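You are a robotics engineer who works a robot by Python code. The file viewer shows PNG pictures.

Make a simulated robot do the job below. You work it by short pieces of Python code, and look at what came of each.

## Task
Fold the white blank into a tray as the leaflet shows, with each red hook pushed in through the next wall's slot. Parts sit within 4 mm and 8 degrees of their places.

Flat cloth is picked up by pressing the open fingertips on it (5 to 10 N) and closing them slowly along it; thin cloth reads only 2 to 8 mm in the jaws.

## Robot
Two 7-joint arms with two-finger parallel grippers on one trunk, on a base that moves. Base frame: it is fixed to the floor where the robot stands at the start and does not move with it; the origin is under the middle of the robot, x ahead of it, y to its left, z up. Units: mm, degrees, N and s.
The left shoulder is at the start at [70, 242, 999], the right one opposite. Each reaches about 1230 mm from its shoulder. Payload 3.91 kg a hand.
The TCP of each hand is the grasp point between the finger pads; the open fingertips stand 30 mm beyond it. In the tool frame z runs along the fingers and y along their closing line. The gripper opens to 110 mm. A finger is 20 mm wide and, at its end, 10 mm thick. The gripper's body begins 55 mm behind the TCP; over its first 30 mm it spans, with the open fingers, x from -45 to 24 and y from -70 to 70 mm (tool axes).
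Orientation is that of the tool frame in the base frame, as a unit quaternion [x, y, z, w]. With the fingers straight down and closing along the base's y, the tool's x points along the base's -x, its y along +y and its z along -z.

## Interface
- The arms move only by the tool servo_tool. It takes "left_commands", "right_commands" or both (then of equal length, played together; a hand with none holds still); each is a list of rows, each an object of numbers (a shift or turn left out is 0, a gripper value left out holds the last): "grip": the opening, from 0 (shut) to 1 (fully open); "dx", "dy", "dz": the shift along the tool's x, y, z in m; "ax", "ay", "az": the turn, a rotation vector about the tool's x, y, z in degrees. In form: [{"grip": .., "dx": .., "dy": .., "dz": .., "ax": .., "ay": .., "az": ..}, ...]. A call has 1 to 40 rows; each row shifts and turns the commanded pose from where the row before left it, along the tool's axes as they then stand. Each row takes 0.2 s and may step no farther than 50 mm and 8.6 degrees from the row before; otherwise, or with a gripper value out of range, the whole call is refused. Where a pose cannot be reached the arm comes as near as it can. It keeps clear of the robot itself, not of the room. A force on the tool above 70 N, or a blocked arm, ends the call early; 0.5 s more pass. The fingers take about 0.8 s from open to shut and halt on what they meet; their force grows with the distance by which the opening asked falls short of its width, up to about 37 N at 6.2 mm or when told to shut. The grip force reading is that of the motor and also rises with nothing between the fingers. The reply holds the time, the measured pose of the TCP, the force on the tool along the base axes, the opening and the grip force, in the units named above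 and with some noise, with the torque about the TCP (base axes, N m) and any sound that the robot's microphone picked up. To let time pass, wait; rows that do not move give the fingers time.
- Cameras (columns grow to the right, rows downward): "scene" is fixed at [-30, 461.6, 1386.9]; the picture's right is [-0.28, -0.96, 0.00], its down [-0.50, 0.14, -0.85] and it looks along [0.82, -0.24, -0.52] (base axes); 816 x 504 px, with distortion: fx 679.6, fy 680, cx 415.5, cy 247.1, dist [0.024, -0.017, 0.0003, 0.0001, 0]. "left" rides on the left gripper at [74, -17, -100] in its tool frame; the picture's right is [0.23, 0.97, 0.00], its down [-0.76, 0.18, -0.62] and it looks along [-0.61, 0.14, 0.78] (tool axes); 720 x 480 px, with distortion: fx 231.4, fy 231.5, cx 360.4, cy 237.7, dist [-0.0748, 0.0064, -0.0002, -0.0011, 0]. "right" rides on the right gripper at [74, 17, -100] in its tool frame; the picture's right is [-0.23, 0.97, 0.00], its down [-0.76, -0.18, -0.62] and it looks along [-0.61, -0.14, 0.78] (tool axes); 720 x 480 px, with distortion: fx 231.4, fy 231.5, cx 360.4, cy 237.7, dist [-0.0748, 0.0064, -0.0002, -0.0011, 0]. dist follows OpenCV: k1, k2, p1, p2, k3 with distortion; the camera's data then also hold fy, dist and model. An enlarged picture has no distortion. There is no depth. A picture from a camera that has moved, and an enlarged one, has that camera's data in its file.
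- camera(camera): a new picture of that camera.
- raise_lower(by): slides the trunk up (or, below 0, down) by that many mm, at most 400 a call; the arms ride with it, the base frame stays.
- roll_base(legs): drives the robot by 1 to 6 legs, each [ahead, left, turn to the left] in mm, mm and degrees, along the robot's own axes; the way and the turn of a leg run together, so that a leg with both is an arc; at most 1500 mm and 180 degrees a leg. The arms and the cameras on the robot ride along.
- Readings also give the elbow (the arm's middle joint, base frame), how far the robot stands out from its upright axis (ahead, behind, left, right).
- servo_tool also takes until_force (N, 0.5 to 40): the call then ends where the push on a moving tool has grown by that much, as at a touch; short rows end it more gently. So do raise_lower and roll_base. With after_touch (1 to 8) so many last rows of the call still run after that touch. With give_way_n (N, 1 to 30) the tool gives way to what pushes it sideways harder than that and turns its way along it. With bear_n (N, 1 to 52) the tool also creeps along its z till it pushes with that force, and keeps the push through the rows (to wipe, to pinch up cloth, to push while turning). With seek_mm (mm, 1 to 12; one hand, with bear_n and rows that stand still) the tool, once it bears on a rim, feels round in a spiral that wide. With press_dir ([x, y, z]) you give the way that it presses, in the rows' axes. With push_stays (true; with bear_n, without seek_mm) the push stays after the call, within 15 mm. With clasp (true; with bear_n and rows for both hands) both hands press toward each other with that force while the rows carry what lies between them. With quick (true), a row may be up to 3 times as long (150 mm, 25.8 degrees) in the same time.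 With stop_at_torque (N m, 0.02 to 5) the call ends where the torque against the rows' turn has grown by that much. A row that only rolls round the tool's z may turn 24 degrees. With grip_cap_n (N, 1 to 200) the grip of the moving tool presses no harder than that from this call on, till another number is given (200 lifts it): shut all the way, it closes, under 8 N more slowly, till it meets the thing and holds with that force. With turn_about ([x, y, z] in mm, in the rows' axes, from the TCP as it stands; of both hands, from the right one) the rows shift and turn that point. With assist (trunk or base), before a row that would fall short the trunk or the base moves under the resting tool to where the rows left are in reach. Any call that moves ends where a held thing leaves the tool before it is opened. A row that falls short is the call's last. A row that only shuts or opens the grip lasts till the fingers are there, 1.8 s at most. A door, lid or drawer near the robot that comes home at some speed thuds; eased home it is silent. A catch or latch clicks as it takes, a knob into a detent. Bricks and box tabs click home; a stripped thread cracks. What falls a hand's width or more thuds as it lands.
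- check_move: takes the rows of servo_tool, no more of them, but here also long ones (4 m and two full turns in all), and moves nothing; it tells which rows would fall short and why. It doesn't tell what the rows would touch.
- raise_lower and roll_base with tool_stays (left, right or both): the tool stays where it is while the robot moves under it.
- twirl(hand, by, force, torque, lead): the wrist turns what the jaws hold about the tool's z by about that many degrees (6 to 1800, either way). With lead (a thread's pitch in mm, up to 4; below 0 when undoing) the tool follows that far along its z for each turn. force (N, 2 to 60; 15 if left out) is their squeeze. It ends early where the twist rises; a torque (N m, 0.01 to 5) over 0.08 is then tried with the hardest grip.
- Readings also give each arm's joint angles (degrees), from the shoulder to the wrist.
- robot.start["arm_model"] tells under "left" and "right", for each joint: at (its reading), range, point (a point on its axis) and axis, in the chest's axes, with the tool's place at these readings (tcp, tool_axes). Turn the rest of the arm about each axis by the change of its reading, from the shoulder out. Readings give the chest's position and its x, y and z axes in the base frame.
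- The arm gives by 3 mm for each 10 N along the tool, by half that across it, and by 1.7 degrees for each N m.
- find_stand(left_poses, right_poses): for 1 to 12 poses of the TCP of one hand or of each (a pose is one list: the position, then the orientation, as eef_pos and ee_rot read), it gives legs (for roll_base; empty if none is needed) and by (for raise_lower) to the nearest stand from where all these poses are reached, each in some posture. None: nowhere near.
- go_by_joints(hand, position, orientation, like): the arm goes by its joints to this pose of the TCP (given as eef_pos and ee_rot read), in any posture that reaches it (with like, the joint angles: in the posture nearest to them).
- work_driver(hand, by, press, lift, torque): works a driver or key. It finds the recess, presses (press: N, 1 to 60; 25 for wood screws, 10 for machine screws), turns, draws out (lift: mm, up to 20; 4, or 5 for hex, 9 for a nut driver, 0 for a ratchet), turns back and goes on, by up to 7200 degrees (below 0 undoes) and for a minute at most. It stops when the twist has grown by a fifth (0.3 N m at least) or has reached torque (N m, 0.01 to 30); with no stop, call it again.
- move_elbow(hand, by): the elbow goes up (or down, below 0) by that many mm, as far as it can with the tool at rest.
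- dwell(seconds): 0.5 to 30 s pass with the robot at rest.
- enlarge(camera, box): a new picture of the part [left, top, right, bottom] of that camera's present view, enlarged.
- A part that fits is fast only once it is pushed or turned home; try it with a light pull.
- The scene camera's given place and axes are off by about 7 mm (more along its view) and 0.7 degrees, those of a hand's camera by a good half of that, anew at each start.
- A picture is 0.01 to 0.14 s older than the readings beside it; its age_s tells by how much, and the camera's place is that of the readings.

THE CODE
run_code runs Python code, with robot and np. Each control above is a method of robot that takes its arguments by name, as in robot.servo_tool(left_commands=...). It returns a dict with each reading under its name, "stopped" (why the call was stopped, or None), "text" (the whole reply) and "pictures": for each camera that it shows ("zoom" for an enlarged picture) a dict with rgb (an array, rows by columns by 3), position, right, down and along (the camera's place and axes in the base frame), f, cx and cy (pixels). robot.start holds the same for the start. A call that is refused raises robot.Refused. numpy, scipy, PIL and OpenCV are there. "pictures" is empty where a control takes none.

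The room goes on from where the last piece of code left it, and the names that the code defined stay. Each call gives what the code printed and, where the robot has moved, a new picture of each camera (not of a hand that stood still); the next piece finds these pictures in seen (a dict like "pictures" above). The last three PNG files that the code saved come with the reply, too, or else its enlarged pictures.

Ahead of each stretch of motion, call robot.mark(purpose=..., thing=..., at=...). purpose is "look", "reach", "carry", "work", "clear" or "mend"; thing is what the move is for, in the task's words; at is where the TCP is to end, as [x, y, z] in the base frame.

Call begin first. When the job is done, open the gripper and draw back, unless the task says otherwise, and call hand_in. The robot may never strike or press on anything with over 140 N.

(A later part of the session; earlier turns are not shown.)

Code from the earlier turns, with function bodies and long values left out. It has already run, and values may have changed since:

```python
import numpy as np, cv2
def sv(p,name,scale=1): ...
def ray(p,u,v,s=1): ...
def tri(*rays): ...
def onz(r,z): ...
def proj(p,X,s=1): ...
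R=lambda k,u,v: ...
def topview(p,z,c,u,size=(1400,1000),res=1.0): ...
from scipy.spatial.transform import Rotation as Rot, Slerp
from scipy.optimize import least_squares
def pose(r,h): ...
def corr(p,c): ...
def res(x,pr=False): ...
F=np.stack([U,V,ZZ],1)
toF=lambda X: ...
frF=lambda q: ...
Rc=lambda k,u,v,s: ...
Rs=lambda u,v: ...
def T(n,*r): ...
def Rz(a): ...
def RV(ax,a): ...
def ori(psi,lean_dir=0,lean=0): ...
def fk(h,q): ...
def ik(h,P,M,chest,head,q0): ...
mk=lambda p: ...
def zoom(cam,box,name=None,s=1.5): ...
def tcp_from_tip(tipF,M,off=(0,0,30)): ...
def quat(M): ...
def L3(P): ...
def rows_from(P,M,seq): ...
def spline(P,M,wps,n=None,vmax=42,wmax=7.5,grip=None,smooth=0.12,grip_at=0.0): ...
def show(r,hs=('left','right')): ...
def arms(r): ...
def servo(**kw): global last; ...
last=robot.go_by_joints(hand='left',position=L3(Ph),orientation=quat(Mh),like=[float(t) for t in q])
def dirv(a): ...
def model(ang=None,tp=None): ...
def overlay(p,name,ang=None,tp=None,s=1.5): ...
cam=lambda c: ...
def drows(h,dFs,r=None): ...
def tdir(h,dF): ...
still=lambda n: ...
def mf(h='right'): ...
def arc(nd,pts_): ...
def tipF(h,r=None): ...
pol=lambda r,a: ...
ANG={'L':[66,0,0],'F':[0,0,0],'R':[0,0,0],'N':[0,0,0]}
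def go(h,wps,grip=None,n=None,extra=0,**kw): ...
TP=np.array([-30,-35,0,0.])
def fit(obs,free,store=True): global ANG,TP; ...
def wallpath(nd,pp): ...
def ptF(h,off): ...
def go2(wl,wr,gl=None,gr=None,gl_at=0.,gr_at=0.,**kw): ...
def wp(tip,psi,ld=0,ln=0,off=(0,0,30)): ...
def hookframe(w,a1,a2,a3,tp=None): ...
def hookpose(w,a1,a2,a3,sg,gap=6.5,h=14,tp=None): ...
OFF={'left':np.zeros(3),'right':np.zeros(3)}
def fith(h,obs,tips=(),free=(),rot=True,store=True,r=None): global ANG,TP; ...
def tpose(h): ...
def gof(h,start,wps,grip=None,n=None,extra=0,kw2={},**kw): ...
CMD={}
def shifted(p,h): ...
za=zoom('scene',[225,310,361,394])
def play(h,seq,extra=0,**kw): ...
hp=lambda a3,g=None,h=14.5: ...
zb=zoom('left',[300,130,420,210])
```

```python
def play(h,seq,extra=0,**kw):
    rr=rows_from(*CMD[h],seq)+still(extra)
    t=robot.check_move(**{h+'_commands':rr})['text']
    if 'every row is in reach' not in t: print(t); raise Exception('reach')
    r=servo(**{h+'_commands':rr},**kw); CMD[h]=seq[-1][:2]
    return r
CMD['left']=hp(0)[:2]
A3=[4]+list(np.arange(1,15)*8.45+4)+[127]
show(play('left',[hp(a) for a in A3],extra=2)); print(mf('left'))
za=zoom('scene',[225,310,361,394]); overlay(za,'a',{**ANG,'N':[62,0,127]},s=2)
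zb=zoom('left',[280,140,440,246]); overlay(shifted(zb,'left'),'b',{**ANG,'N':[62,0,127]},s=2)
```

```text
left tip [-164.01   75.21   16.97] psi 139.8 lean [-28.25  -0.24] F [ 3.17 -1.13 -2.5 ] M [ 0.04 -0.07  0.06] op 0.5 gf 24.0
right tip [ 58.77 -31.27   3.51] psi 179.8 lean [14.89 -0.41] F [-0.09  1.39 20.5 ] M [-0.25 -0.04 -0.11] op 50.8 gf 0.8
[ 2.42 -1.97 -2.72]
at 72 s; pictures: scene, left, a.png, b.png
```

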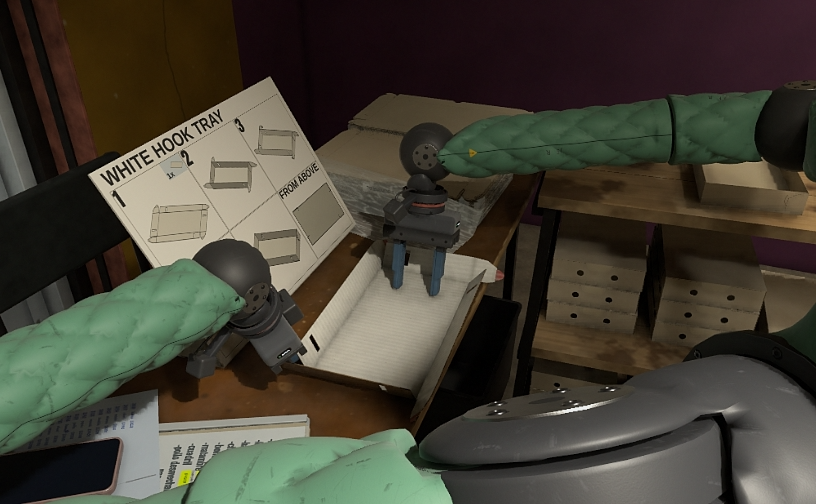

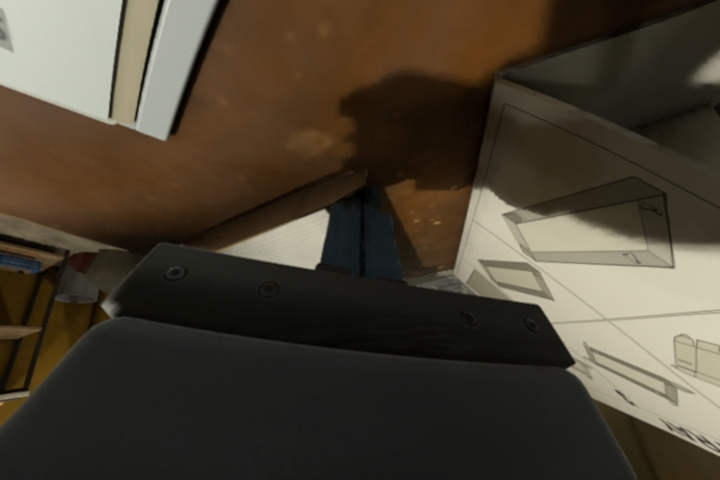

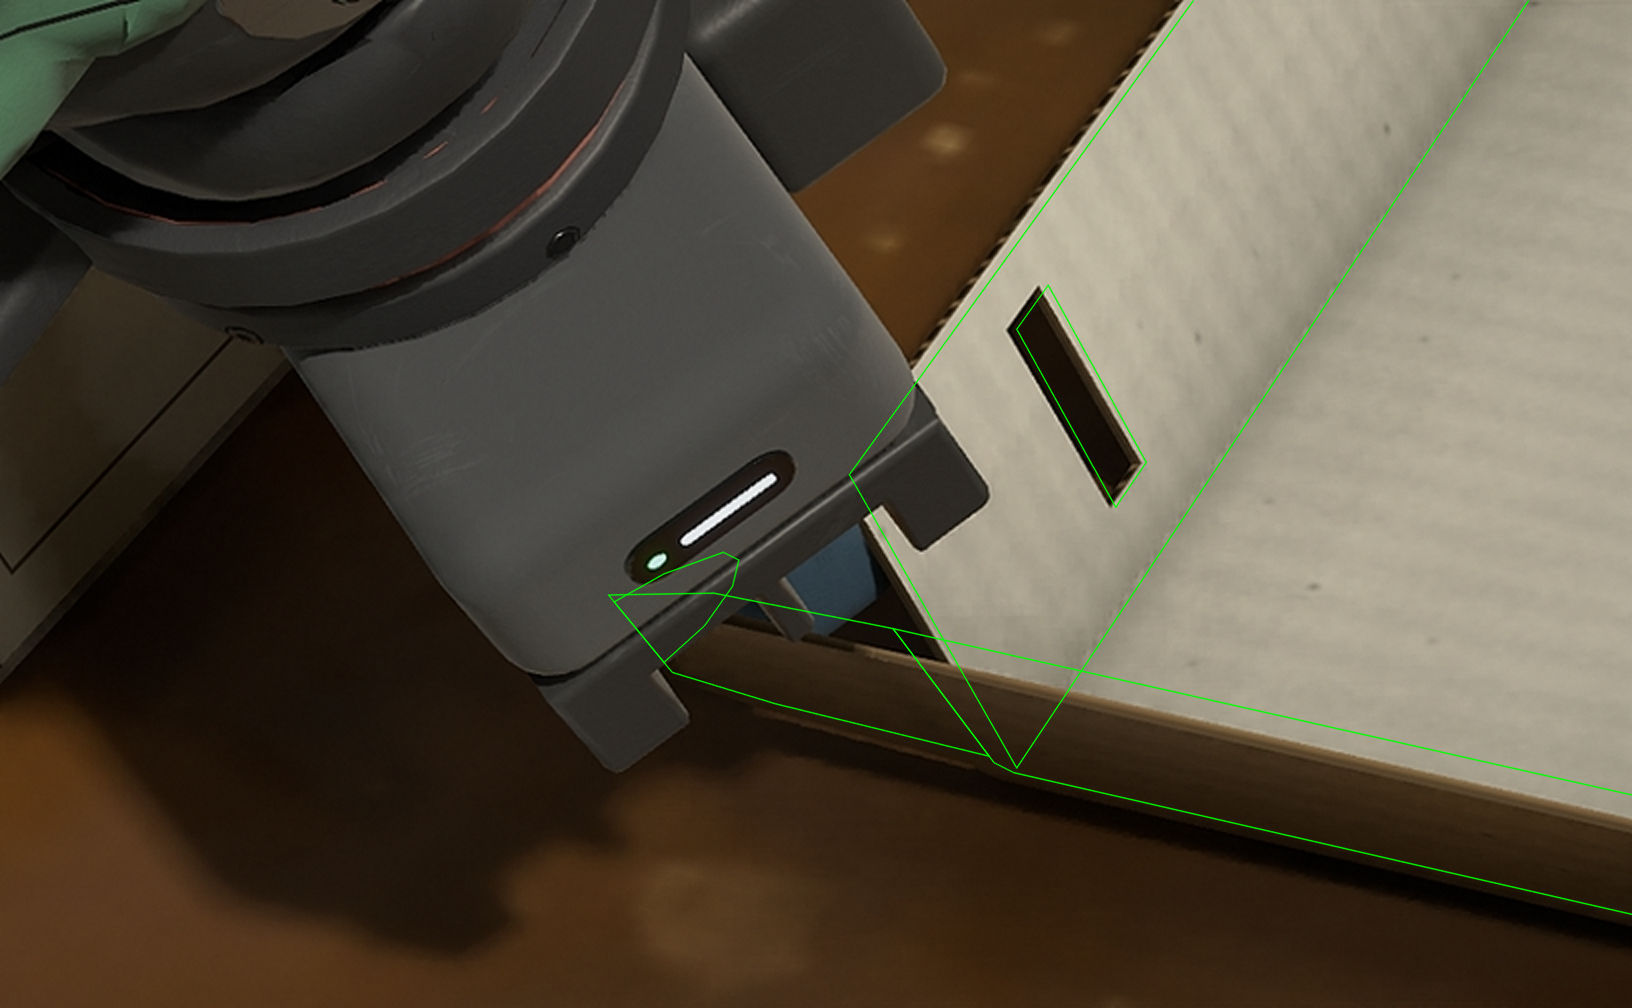

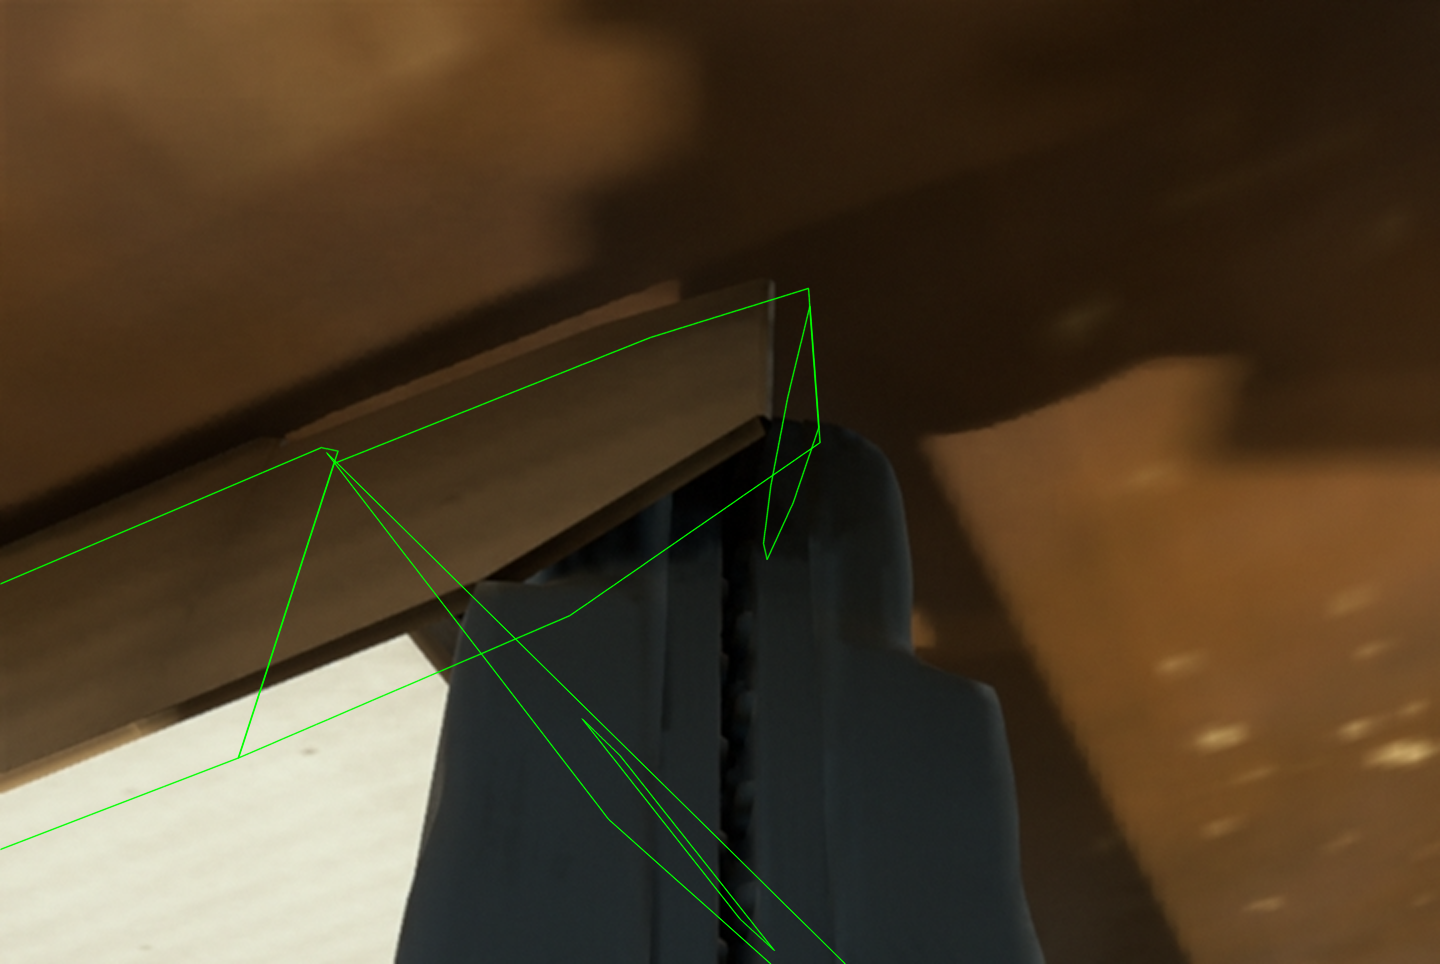

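```python
robot.mark(purpose='clear',thing='red hook of the near wall',at=L3(hp(85,h=60)[0]))
show(play('left',[hp(121),hp(113),hp(105,9),hp(97,9),hp(91,9,20),hp(87,9,36),hp(85,20,56)]))
ANG['N']=[48,0,66]
za=zoom('scene',[225,310,361,394]); overlay(za,'a',ANG,s=2)
zb=zoom('left',[260,100,460,234]); overlay(zb,'b',ANG,s=2)
```

```text
left tip [-182.9    87.72   55.58] psi 185.8 lean [-27.86  -0.04] F [ 0.64 -0.05 -0.3 ] M [-0.01 -0.02 -0.03] op 20.0 gf 0.2
right tip [ 58.86 -31.46   3.5 ] psi 179.7 lean [14.82 -0.21] F [-1.    1.13 20.3 ] M [-0.19 -0.02 -0.11] op 50.8 gf 0.6
at 74 s; pictures: scene, left, a.png, b.png
```

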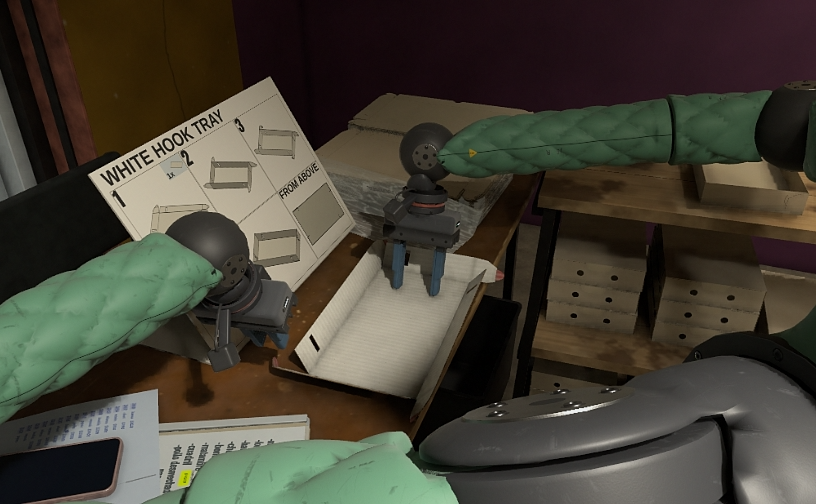

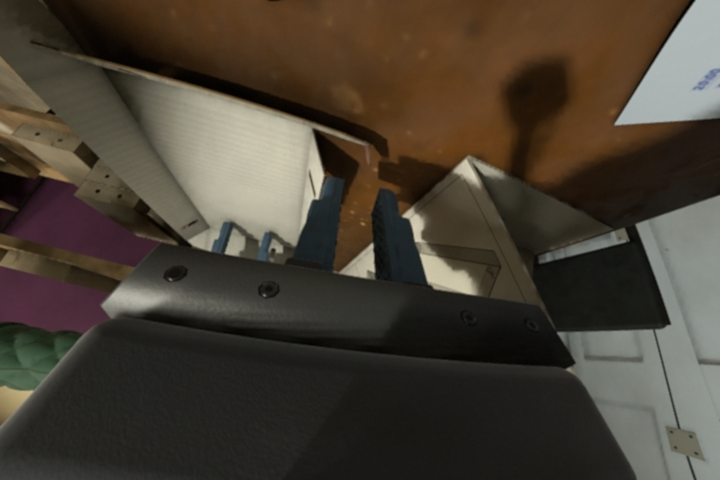

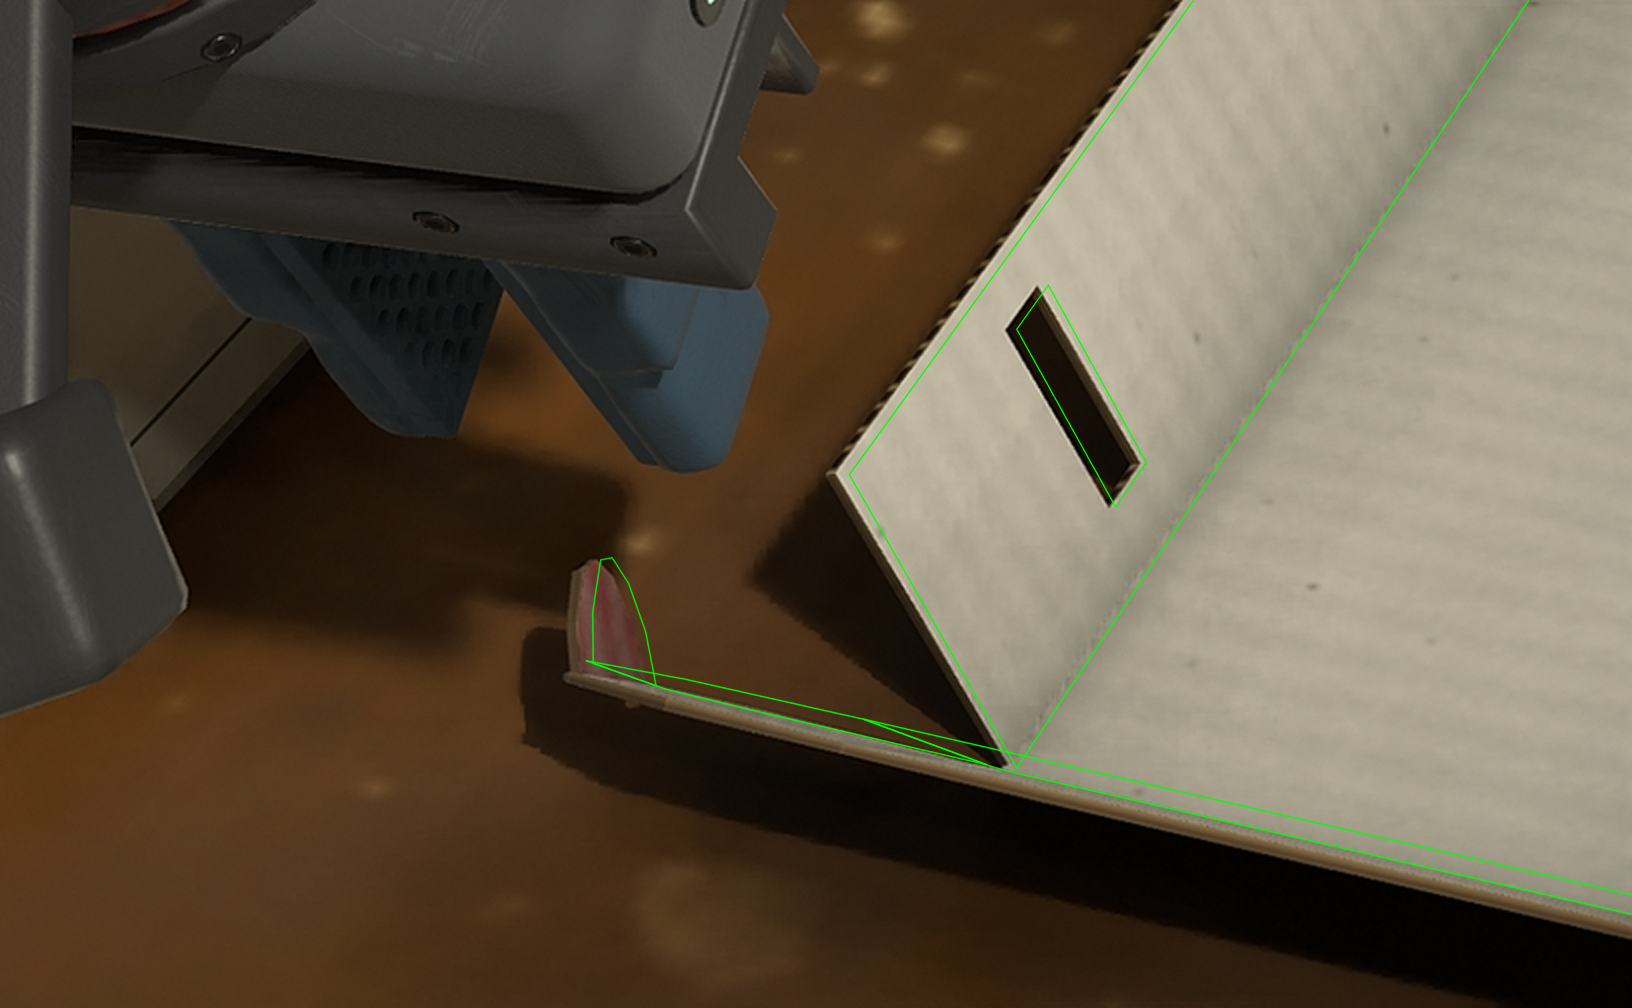

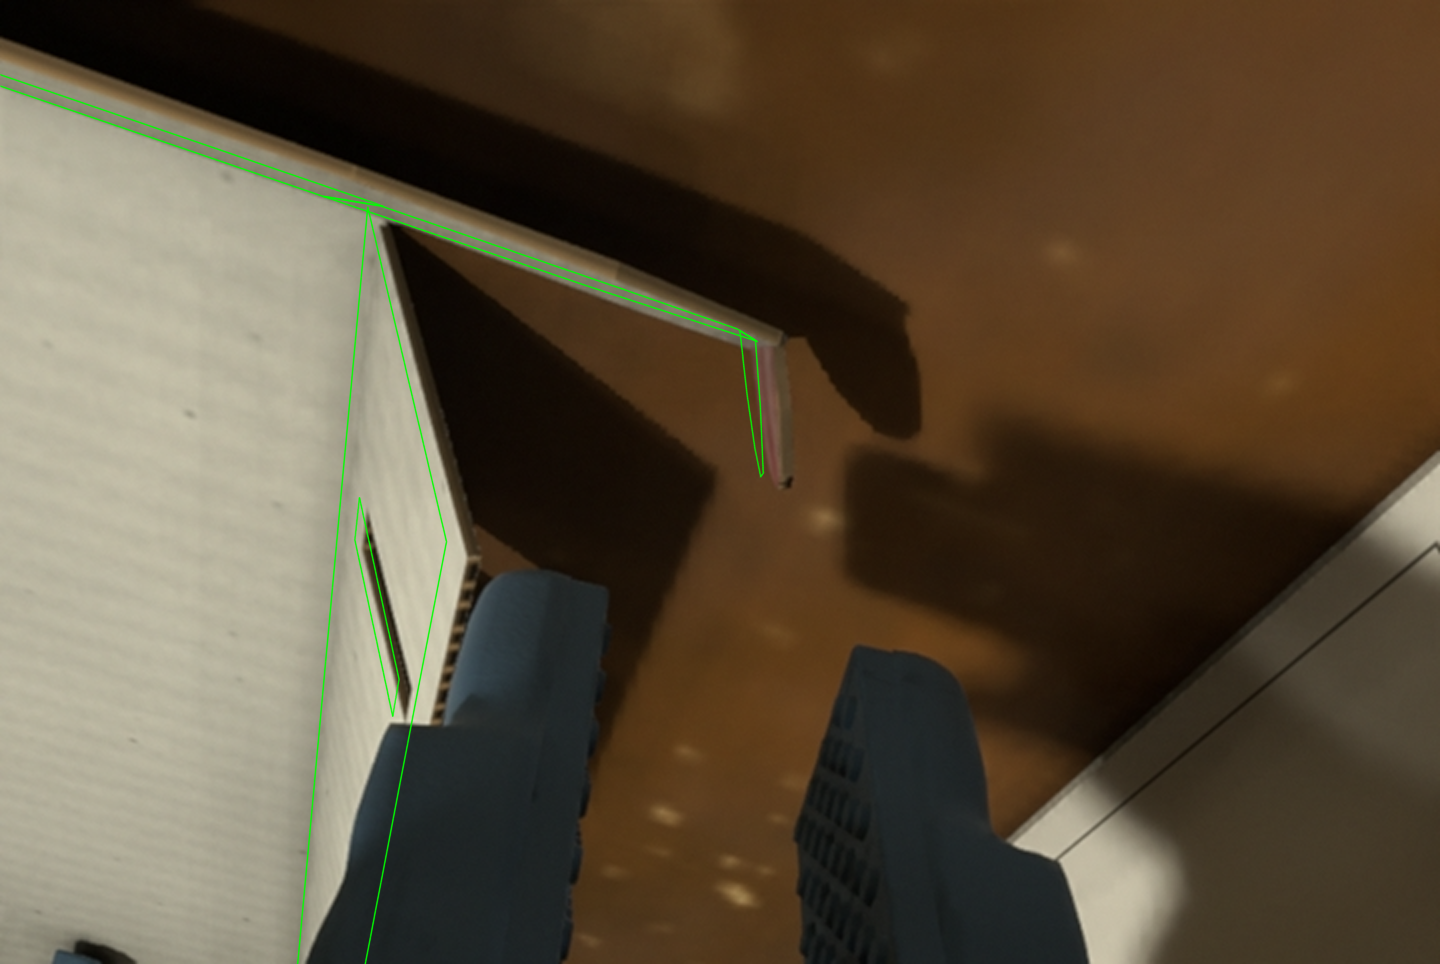

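```python
fit([(za,2,'L',1,(839,470)),(za,2,'Ls',2,(1038,286)),(za,2,'Ls',0,(1109,507)),(za,2,'Ne',3,(572,672)),(za,2,'Nh',3,(598,562))],['u','v','N0','N2'],False)
TP[1]+=0.3; TP[3]=0.25; ANG['N'][0]=45
robot.mark(purpose='reach',thing='red hook of the front wall',at=L3(hookpose('R',64,0,0,1)[0]))
show(gof('left',pose(last,'left'),[wp((-218,-70,58),182,240,22),hookpose('R',64,0,0,1,h=44)],grip=30,vmax=36)); arms(last)
za=zoom('scene',[250,235,530,440]); overlay(za,'a',ANG,s=2)
zb=zoom('left',[260,140,460,274]); overlay(zb,'b',ANG,s=2)
```

```text
{'u': -31.26, 'v': -29.98, 'N0': 45.45, 'N2': 65.9} res [ 0.1  0.3  0.1 -0.3 -0.3 -0.2  0.1 -0.1  0.   0.2]
left tip [-224.8  -126.29   40.75] psi 180.7 lean [  0.25 -26.06] F [ 0.8   0.06 -0.5 ] M [-0.    0.02  0.01] op 29.9 gf 0.0
right tip [ 58.86 -31.46   3.5 ] psi 179.7 lean [14.82 -0.21] F [-0.39  0.58 19.  ] M [-0.23  0.   -0.1 ] op 50.8 gf 0.7
left [70.6, 47.6, -88.9, 143.8, 58.0, -115.7, 59.2] elbow [-496.  193.  232.]
right [83.5, 16.1, -95.6, 83.7, -81.1, 78.6, -80.1] elbow [ 178. -530.  296.]
chest [64.2, 100.2, 1120.1]
at 76 s; pictures: scene, left, a.png, b.png
```

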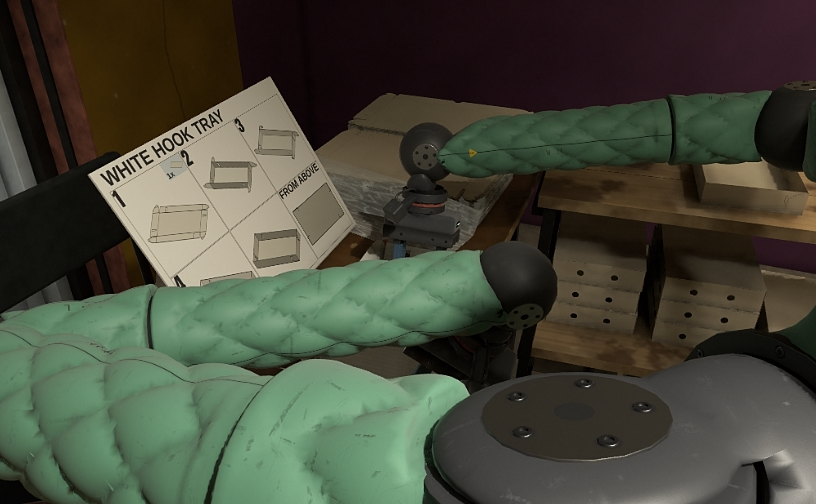

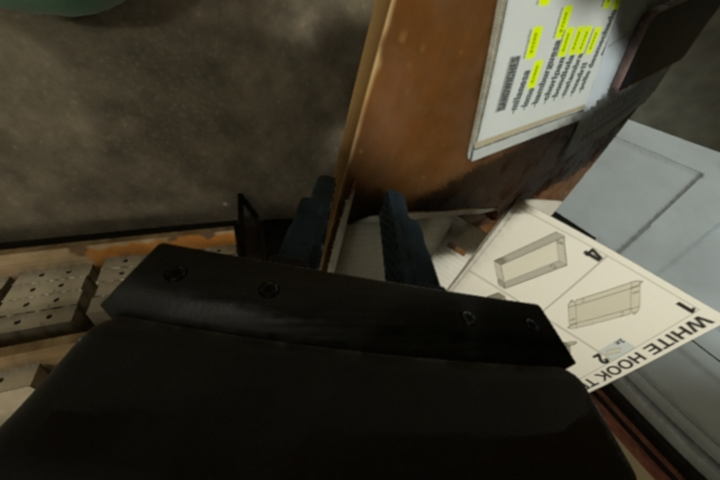

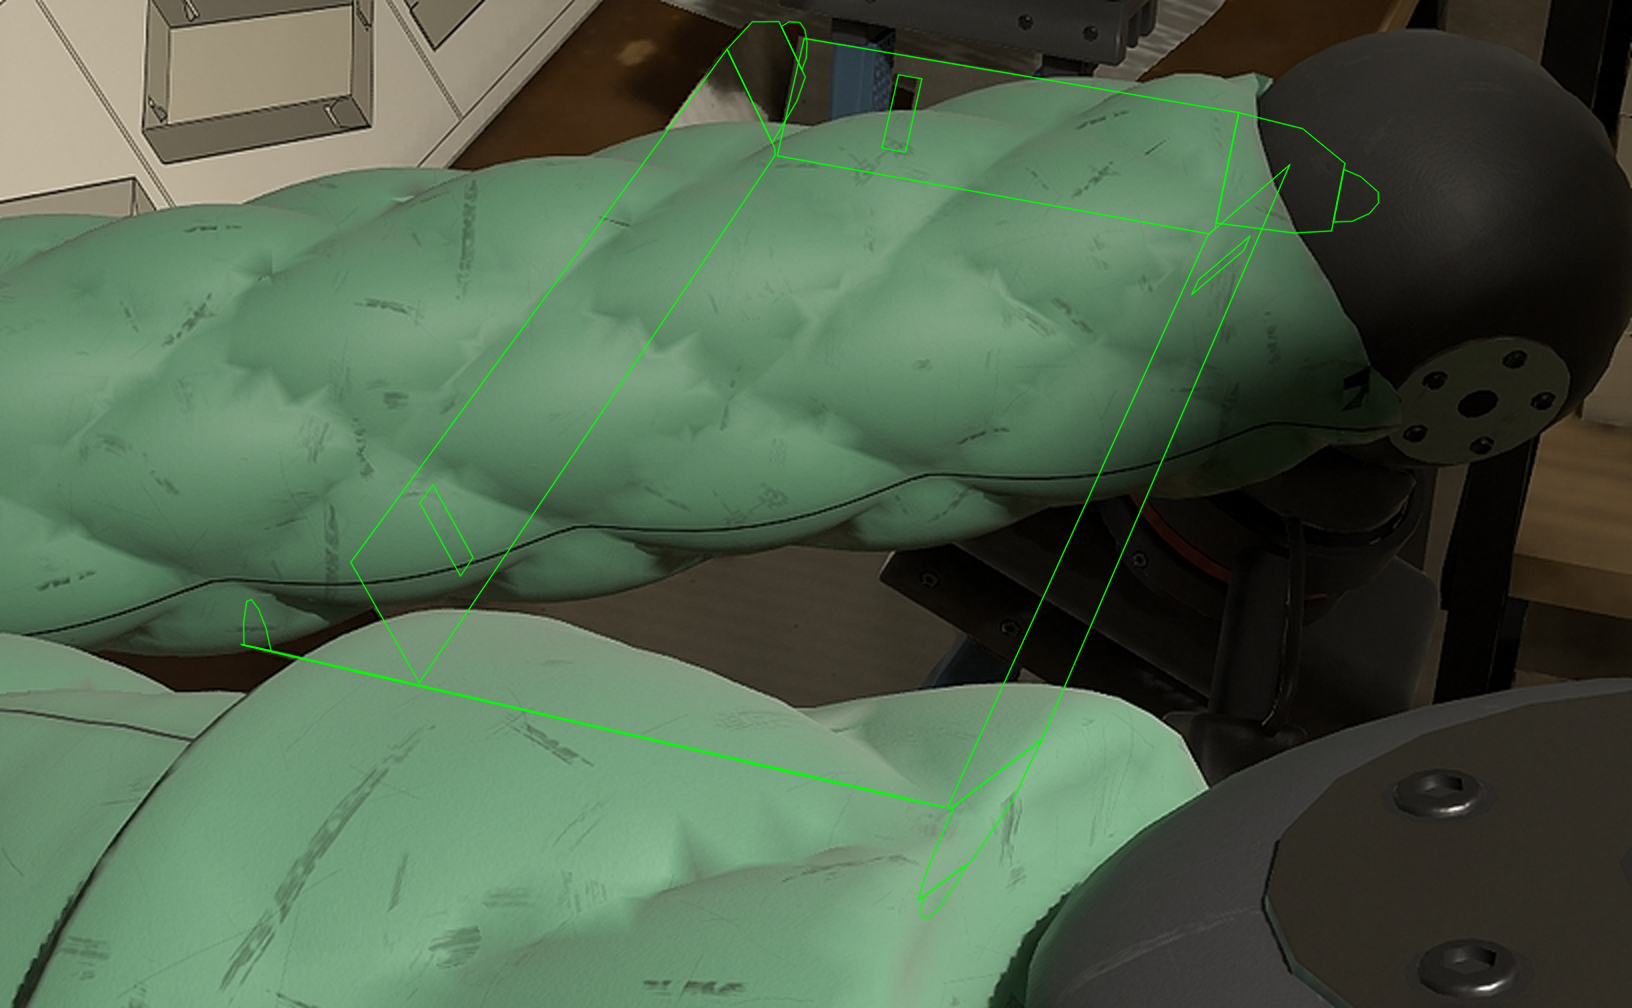

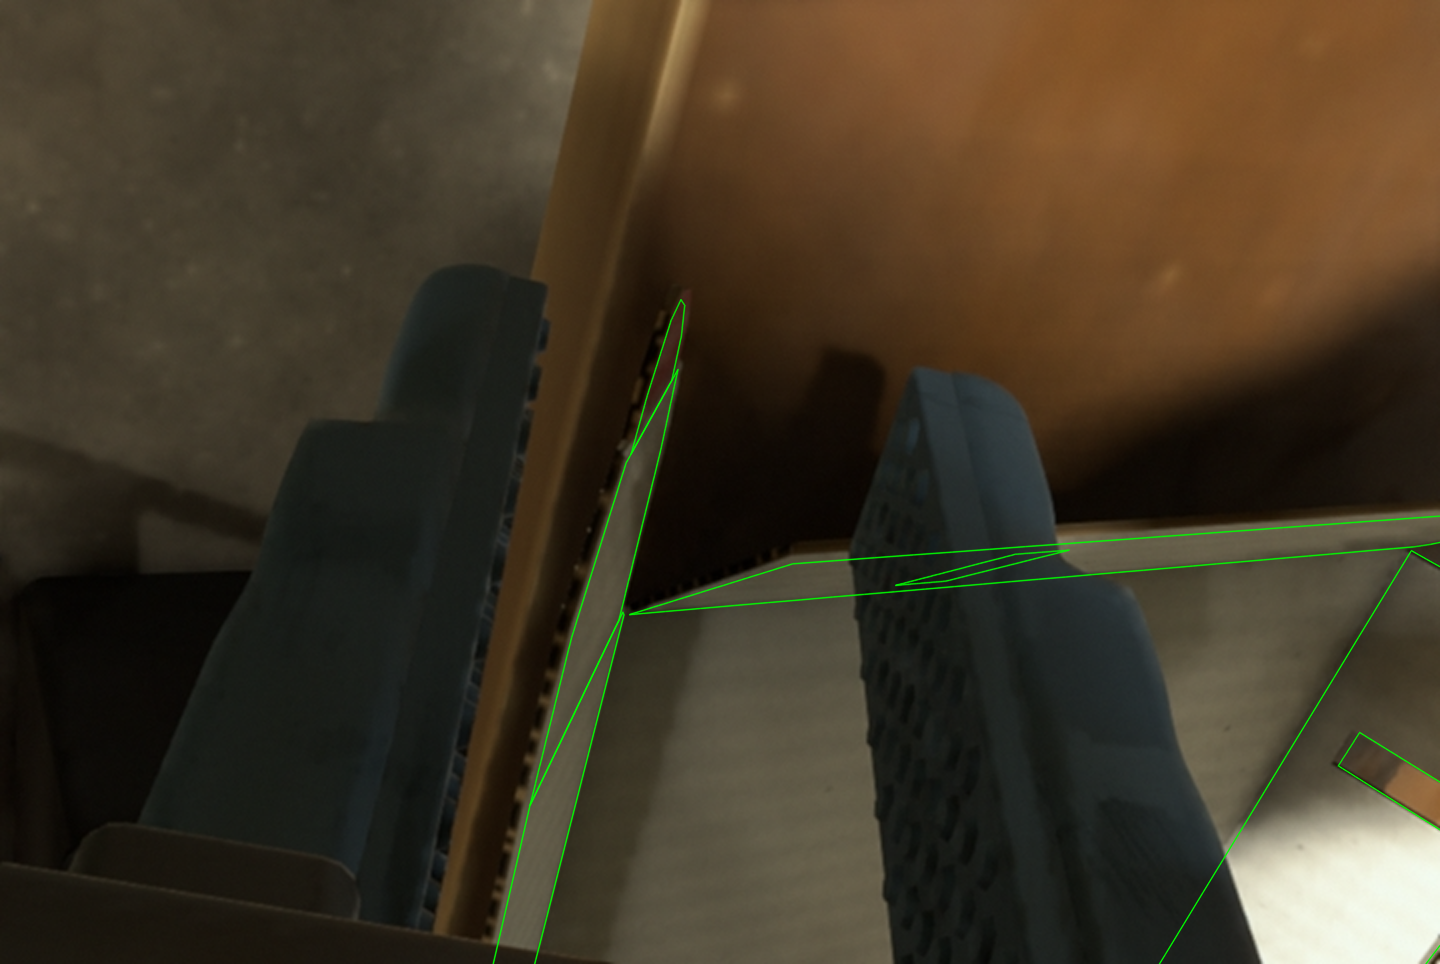

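```python
NXT={'R':'N','N':'L','L':'F','F':'R'}
def panel_pts(poly,n=40):
    return np.vstack([np.linspace(poly[i],poly[(i+1)%len(poly)],max(n,int(np.linalg.norm(poly[i]-poly[(i+1)%len(poly)])))) for i in range(len(poly))])
def box_sd(q,lo,hi):
    c=(np.array(lo)+hi)/2;hh=(np.array(hi)-lo)/2;d=np.abs(q-c)-hh
    return np.linalg.norm(np.maximum(d,0),axis=1)+np.minimum(d.max(1),0)
def finger_sd(PM,op,XF):
    q=(frF(XF)-PM[0])@PM[1];q[:,1]=np.abs(q[:,1])-op/2
    return np.minimum(box_sd(q,(-10,0,8),(10,10,30)),box_sd(q,(-10,0,-55),(10,15,8)))
for w,a1s in [('R',[70,60,52,48]),('L',[66,60,55,50]),('F',[62,56,50])]:
    X=panel_pts(model(ANG)[NXT[w]])
    for a1 in a1s:
        print(w,a1,[(a2,round(min(finger_sd(hookpose(w,a1,a2,a3,1,h=14.5),1.5,X).min() for a3 in range(60,128,3)),1)) for a2 in (0,-8,-14,-20)])
for a1 in (54,50):
    s=spline(*pose(last,'left'),[hookpose('R',a1,0,0,1,h=14.5)])+[hookpose('R',a1,-13*min(1,a/70),a,1,h=14.5)+(None,) for a in A3]
    print(robot.check_move(left_commands=rows_from(*pose(last,'left'),s))['text'])
```

```text
R 70 [(0, np.float64(-5.0)), (-8, np.float64(-5.0)), (-14, np.float64(-4.9)), (-20, np.float64(-2.5))]
R 60 [(0, np.float64(-5.0)), (-8, np.float64(-4.2)), (-14, np.float64(-1.7)), (-20, np.float64(0.7))]
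R 52 [(0, np.float64(-5.0)), (-8, np.float64(-2.0)), (-14, np.float64(0.4)), (-20, np.float64(2.9))]
R 48 [(0, np.float64(-4.4)), (-8, np.float64(-1.2)), (-14, np.float64(1.3)), (-20, np.float64(3.8))]
L 66 [(0, np.float64(-5.0)), (-8, np.float64(-5.0)), (-14, np.float64(-2.9)), (-20, np.float64(-0.7))]
L 60 [(0, np.float64(-4.9)), (-8, np.float64(-3.5)), (-14, np.float64(-1.0)), (-20, np.float64(1.3))]
L 55 [(0, np.float64(-5.0)), (-8, np.float64(-2.0)), (-14, np.float64(0.3)), (-20, np.float64(2.9))]
L 50 [(0, np.float64(-4.1)), (-8, np.float64(-0.9)), (-14, np.float64(1.6)), (-20, np.float64(4.1))]
F 62 [(0, np.float64(-5.0)), (-8, np.float64(-2.3)), (-14, np.float64(0.1)), (-20, np.float64(2.7))]
F 56 [(0, np.float64(-3.6)), (-8, np.float64(-0.4)), (-14, np.float64(2.2)), (-20, np.float64(4.6))]
F 50 [(0, np.float64(-1.9)), (-8, np.float64(1.3)), (-14, np.float64(3.8)), (-20, np.float64(6.0))]
every row is in reach
every row is in reach
at 76 s; pictures: scene
```

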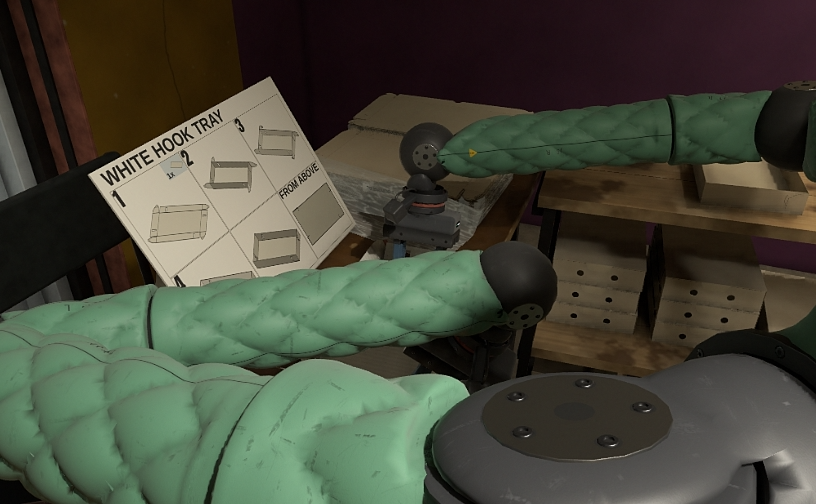

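```python
OFF['left']=np.array([0.7,0,0])
show(gof('left',tpose('left'),[hookpose('R',51,0,0,1,gap=6.5,h=14.5)],grip=14,n=6)); arms(last)
print(toF(CMD['left'][0]+30*CMD['left'][1][:,2]))
def bright(p,g=0.6):
    q=dict(p); q['rgb']=(255*(p['rgb']/255.)**g).astype(np.uint8); return q
zb=zoom('left',[290,140,430,234]); overlay(bright(zb),'b',ANG,s=2)
```

```text
left tip [-226.8  -118.43   10.4 ] psi 180.2 lean [  0.24 -38.75] F [ 0.25  0.17 -0.4 ] M [-0.   -0.01 -0.01] op 14.2 gf 0.1
right tip [ 58.89 -31.33   3.5 ] psi 179.8 lean [14.83 -0.2 ] F [ 0.61 -0.19 18.9 ] M [-0.23 -0.03 -0.09] op 50.8 gf 0.1
left [83.4, 41.1, -111.0, 142.4, 53.1, -115.8, 69.1] elbow [-427.  188.  299.]
right [83.6, 16.1, -95.6, 83.7, -81.1, 78.7, -80.0] elbow [ 177. -527.  295.]
chest [64.4, 101.2, 1118.6]
[-226.63 -116.76   11.87]
at 78 s; pictures: scene, left, b.png
```

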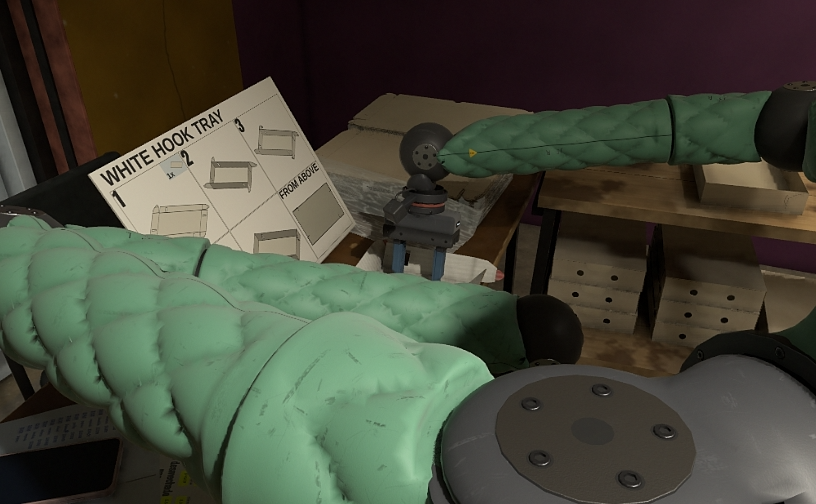

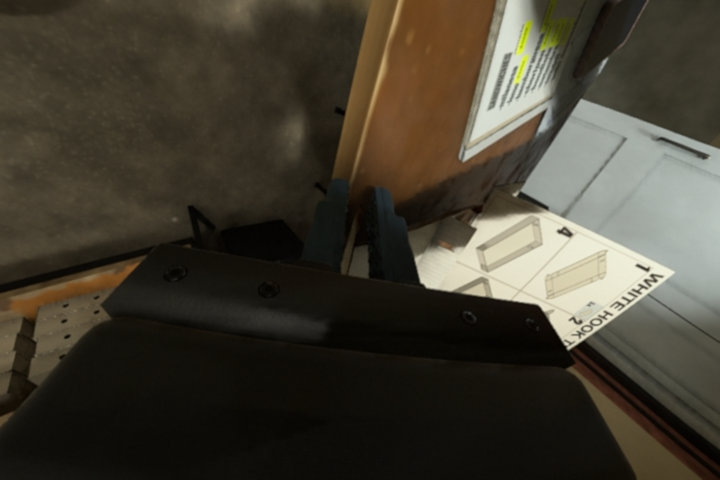

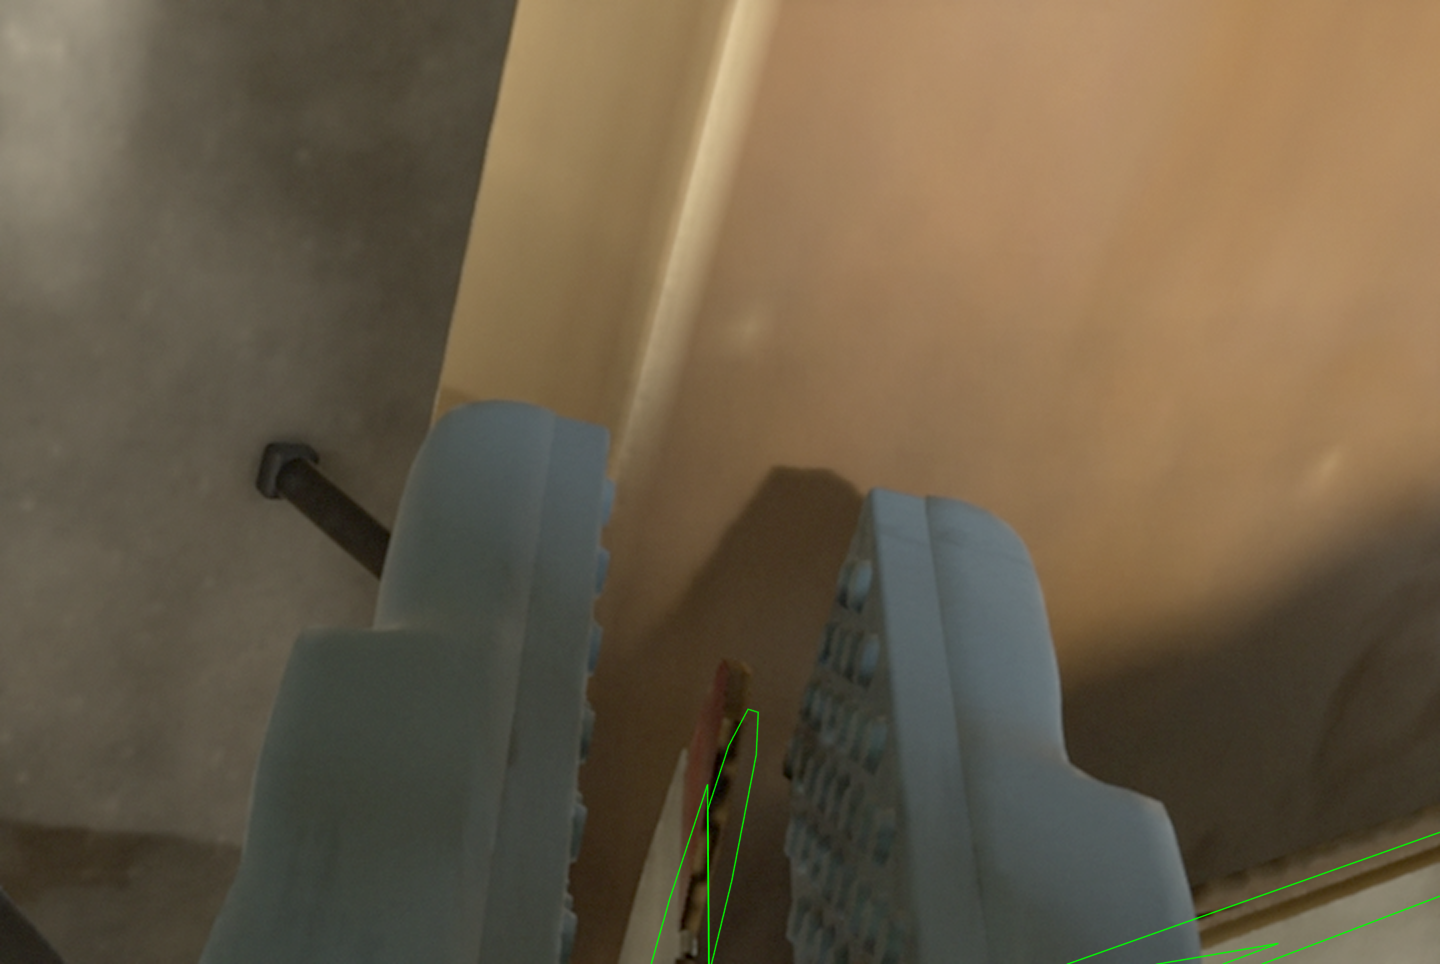

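```python
def tool_ray(h,p,px,s):
    P,M=pose(last,h);o,d=ray(p,*px,s); return (o-P)@M,d@M
for px in [(735,660),(684,748),(688,935)]:
    o,d=tool_ray('left',zb,px,2); print(px,[onz((o,d),z) for z in (36.3,25,13.5)])
fith('left',[(zb,2,'Rh',3,(748,665),1),(zb,2,'Re',2,(704,752),1),(zb,2,'Re',3,(699,938),1)],rot=False,store=False)
zc=cam('left'); overlay(bright(zc),'c',ANG,s=2)
zd=zoom('left',[400,110,560,260]); overlay(bright(zd),'a',ANG,s=2)
```

```text
(735, 660) [array([-7.22,  2.45, 36.3 ]), array([-0.82,  0.9 , 25.  ]), array([ 5.7 , -0.67, 13.5 ])]
(684, 748) [array([-14.59,   0.72,  36.3 ]), array([-7.56, -0.68, 25.  ]), array([-0.4, -2.1, 13.5])]
(688, 935) [array([-29.82,   4.47,  36.3 ]), array([-21.49,   2.76,  25.  ]), array([-13.  ,   1.01,  13.5 ])]
off [ 0.59 -2.    3.49] rot [-0.  0.  0.] {} res [ 0.1  0.2 -0.2 -0.6  0.1  0.4]
at 78 s; pictures: c.png, a.png
```

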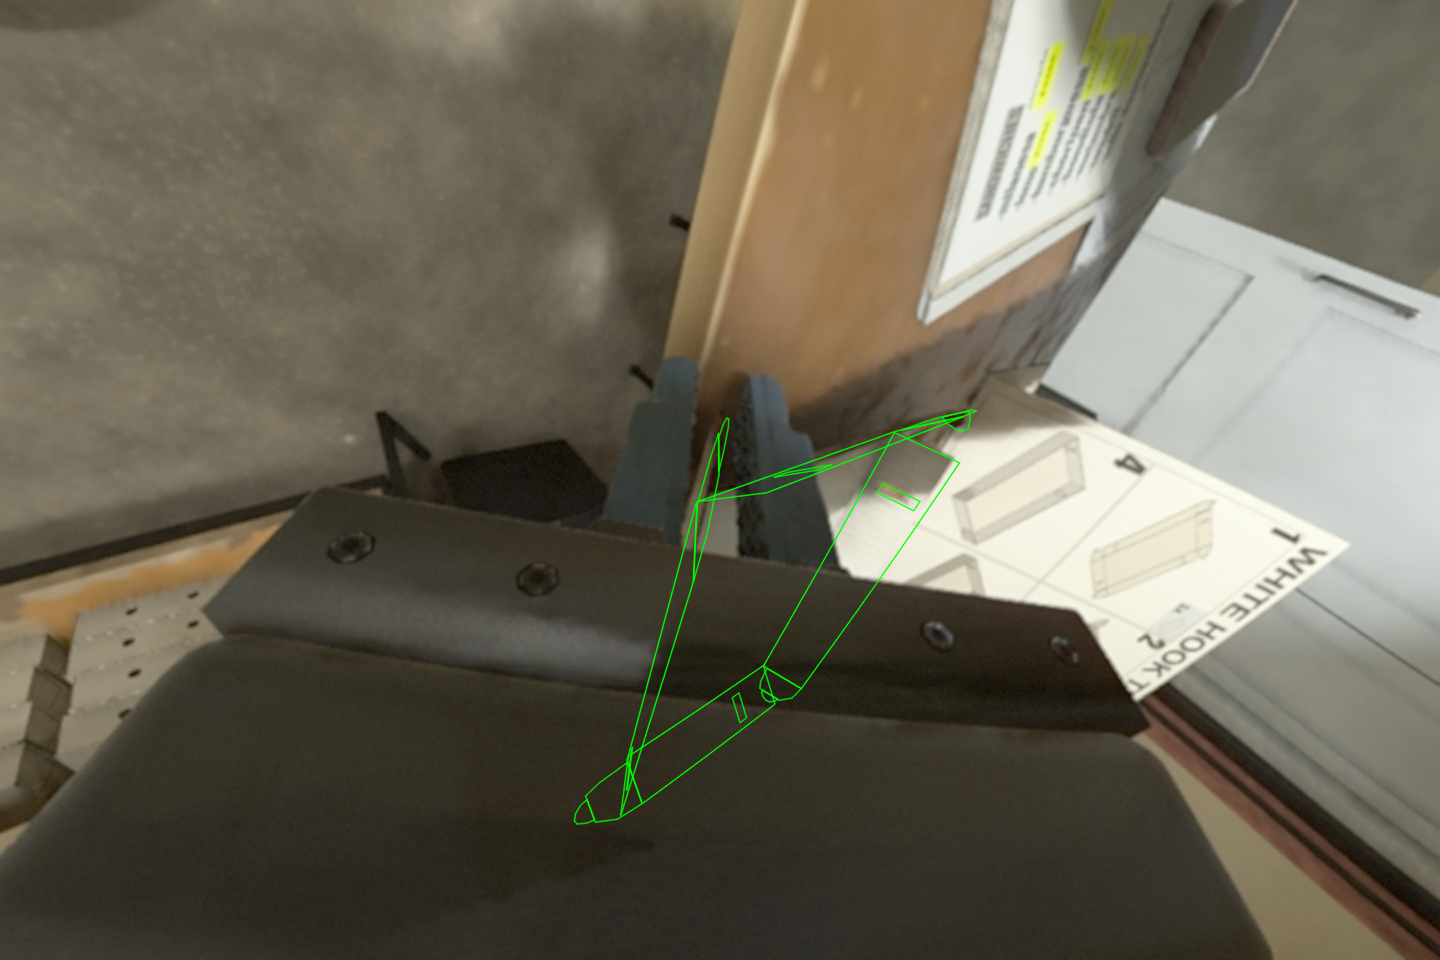

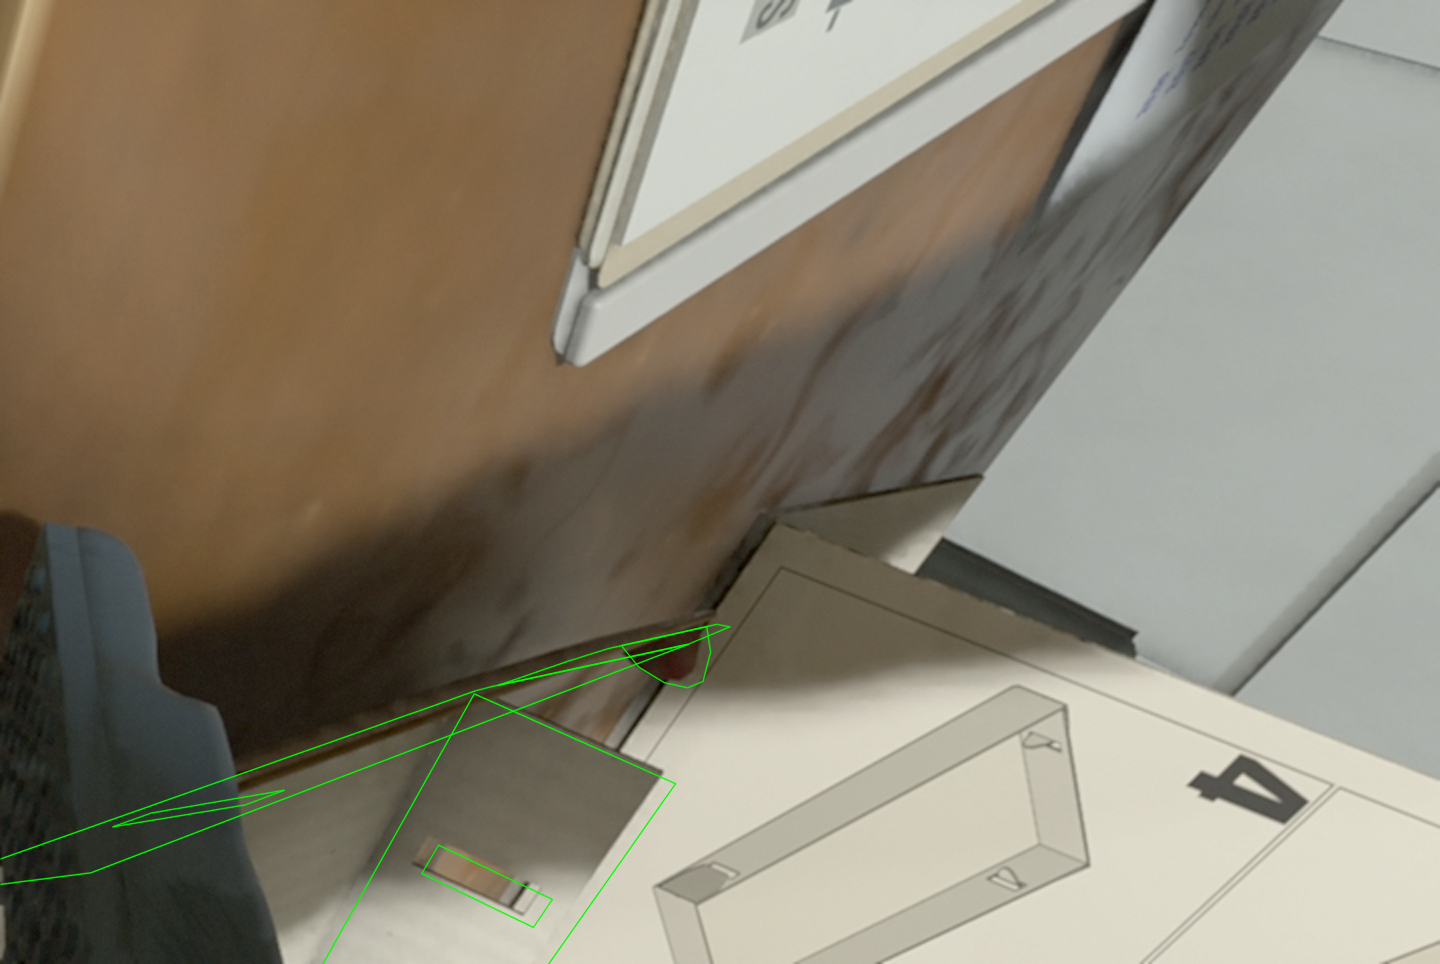

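```python
fith('left',[(zb,2,'Rh',3,(748,665),1),(zb,2,'Re',2,(704,752),1),(zb,2,'Re',3,(699,938),1),(zd,2,'L',1,(661,773),1),(zd,2,'Ls',0,(429,837),1),(zd,2,'Ls',3,(412,866),1),(zd,2,'Ne',3,(714,617),1)],rot=True,store=True)
P,M=tpose('left'); print((P-CMD['left'][0])@M)
```

```text
off [ 1.77 -0.66  2.21] rot [-0.08 -0.34  0.44] {} res [ 0.1  0.1 -0.4 -0.6 -0.   0.6  1.   0.5  0.2 -0.2  0.2 -0.4 -1.2  0.1]
[-1.64 -1.21 -2.04]
at 78 s; pictures: none, as the robot has not moved
```

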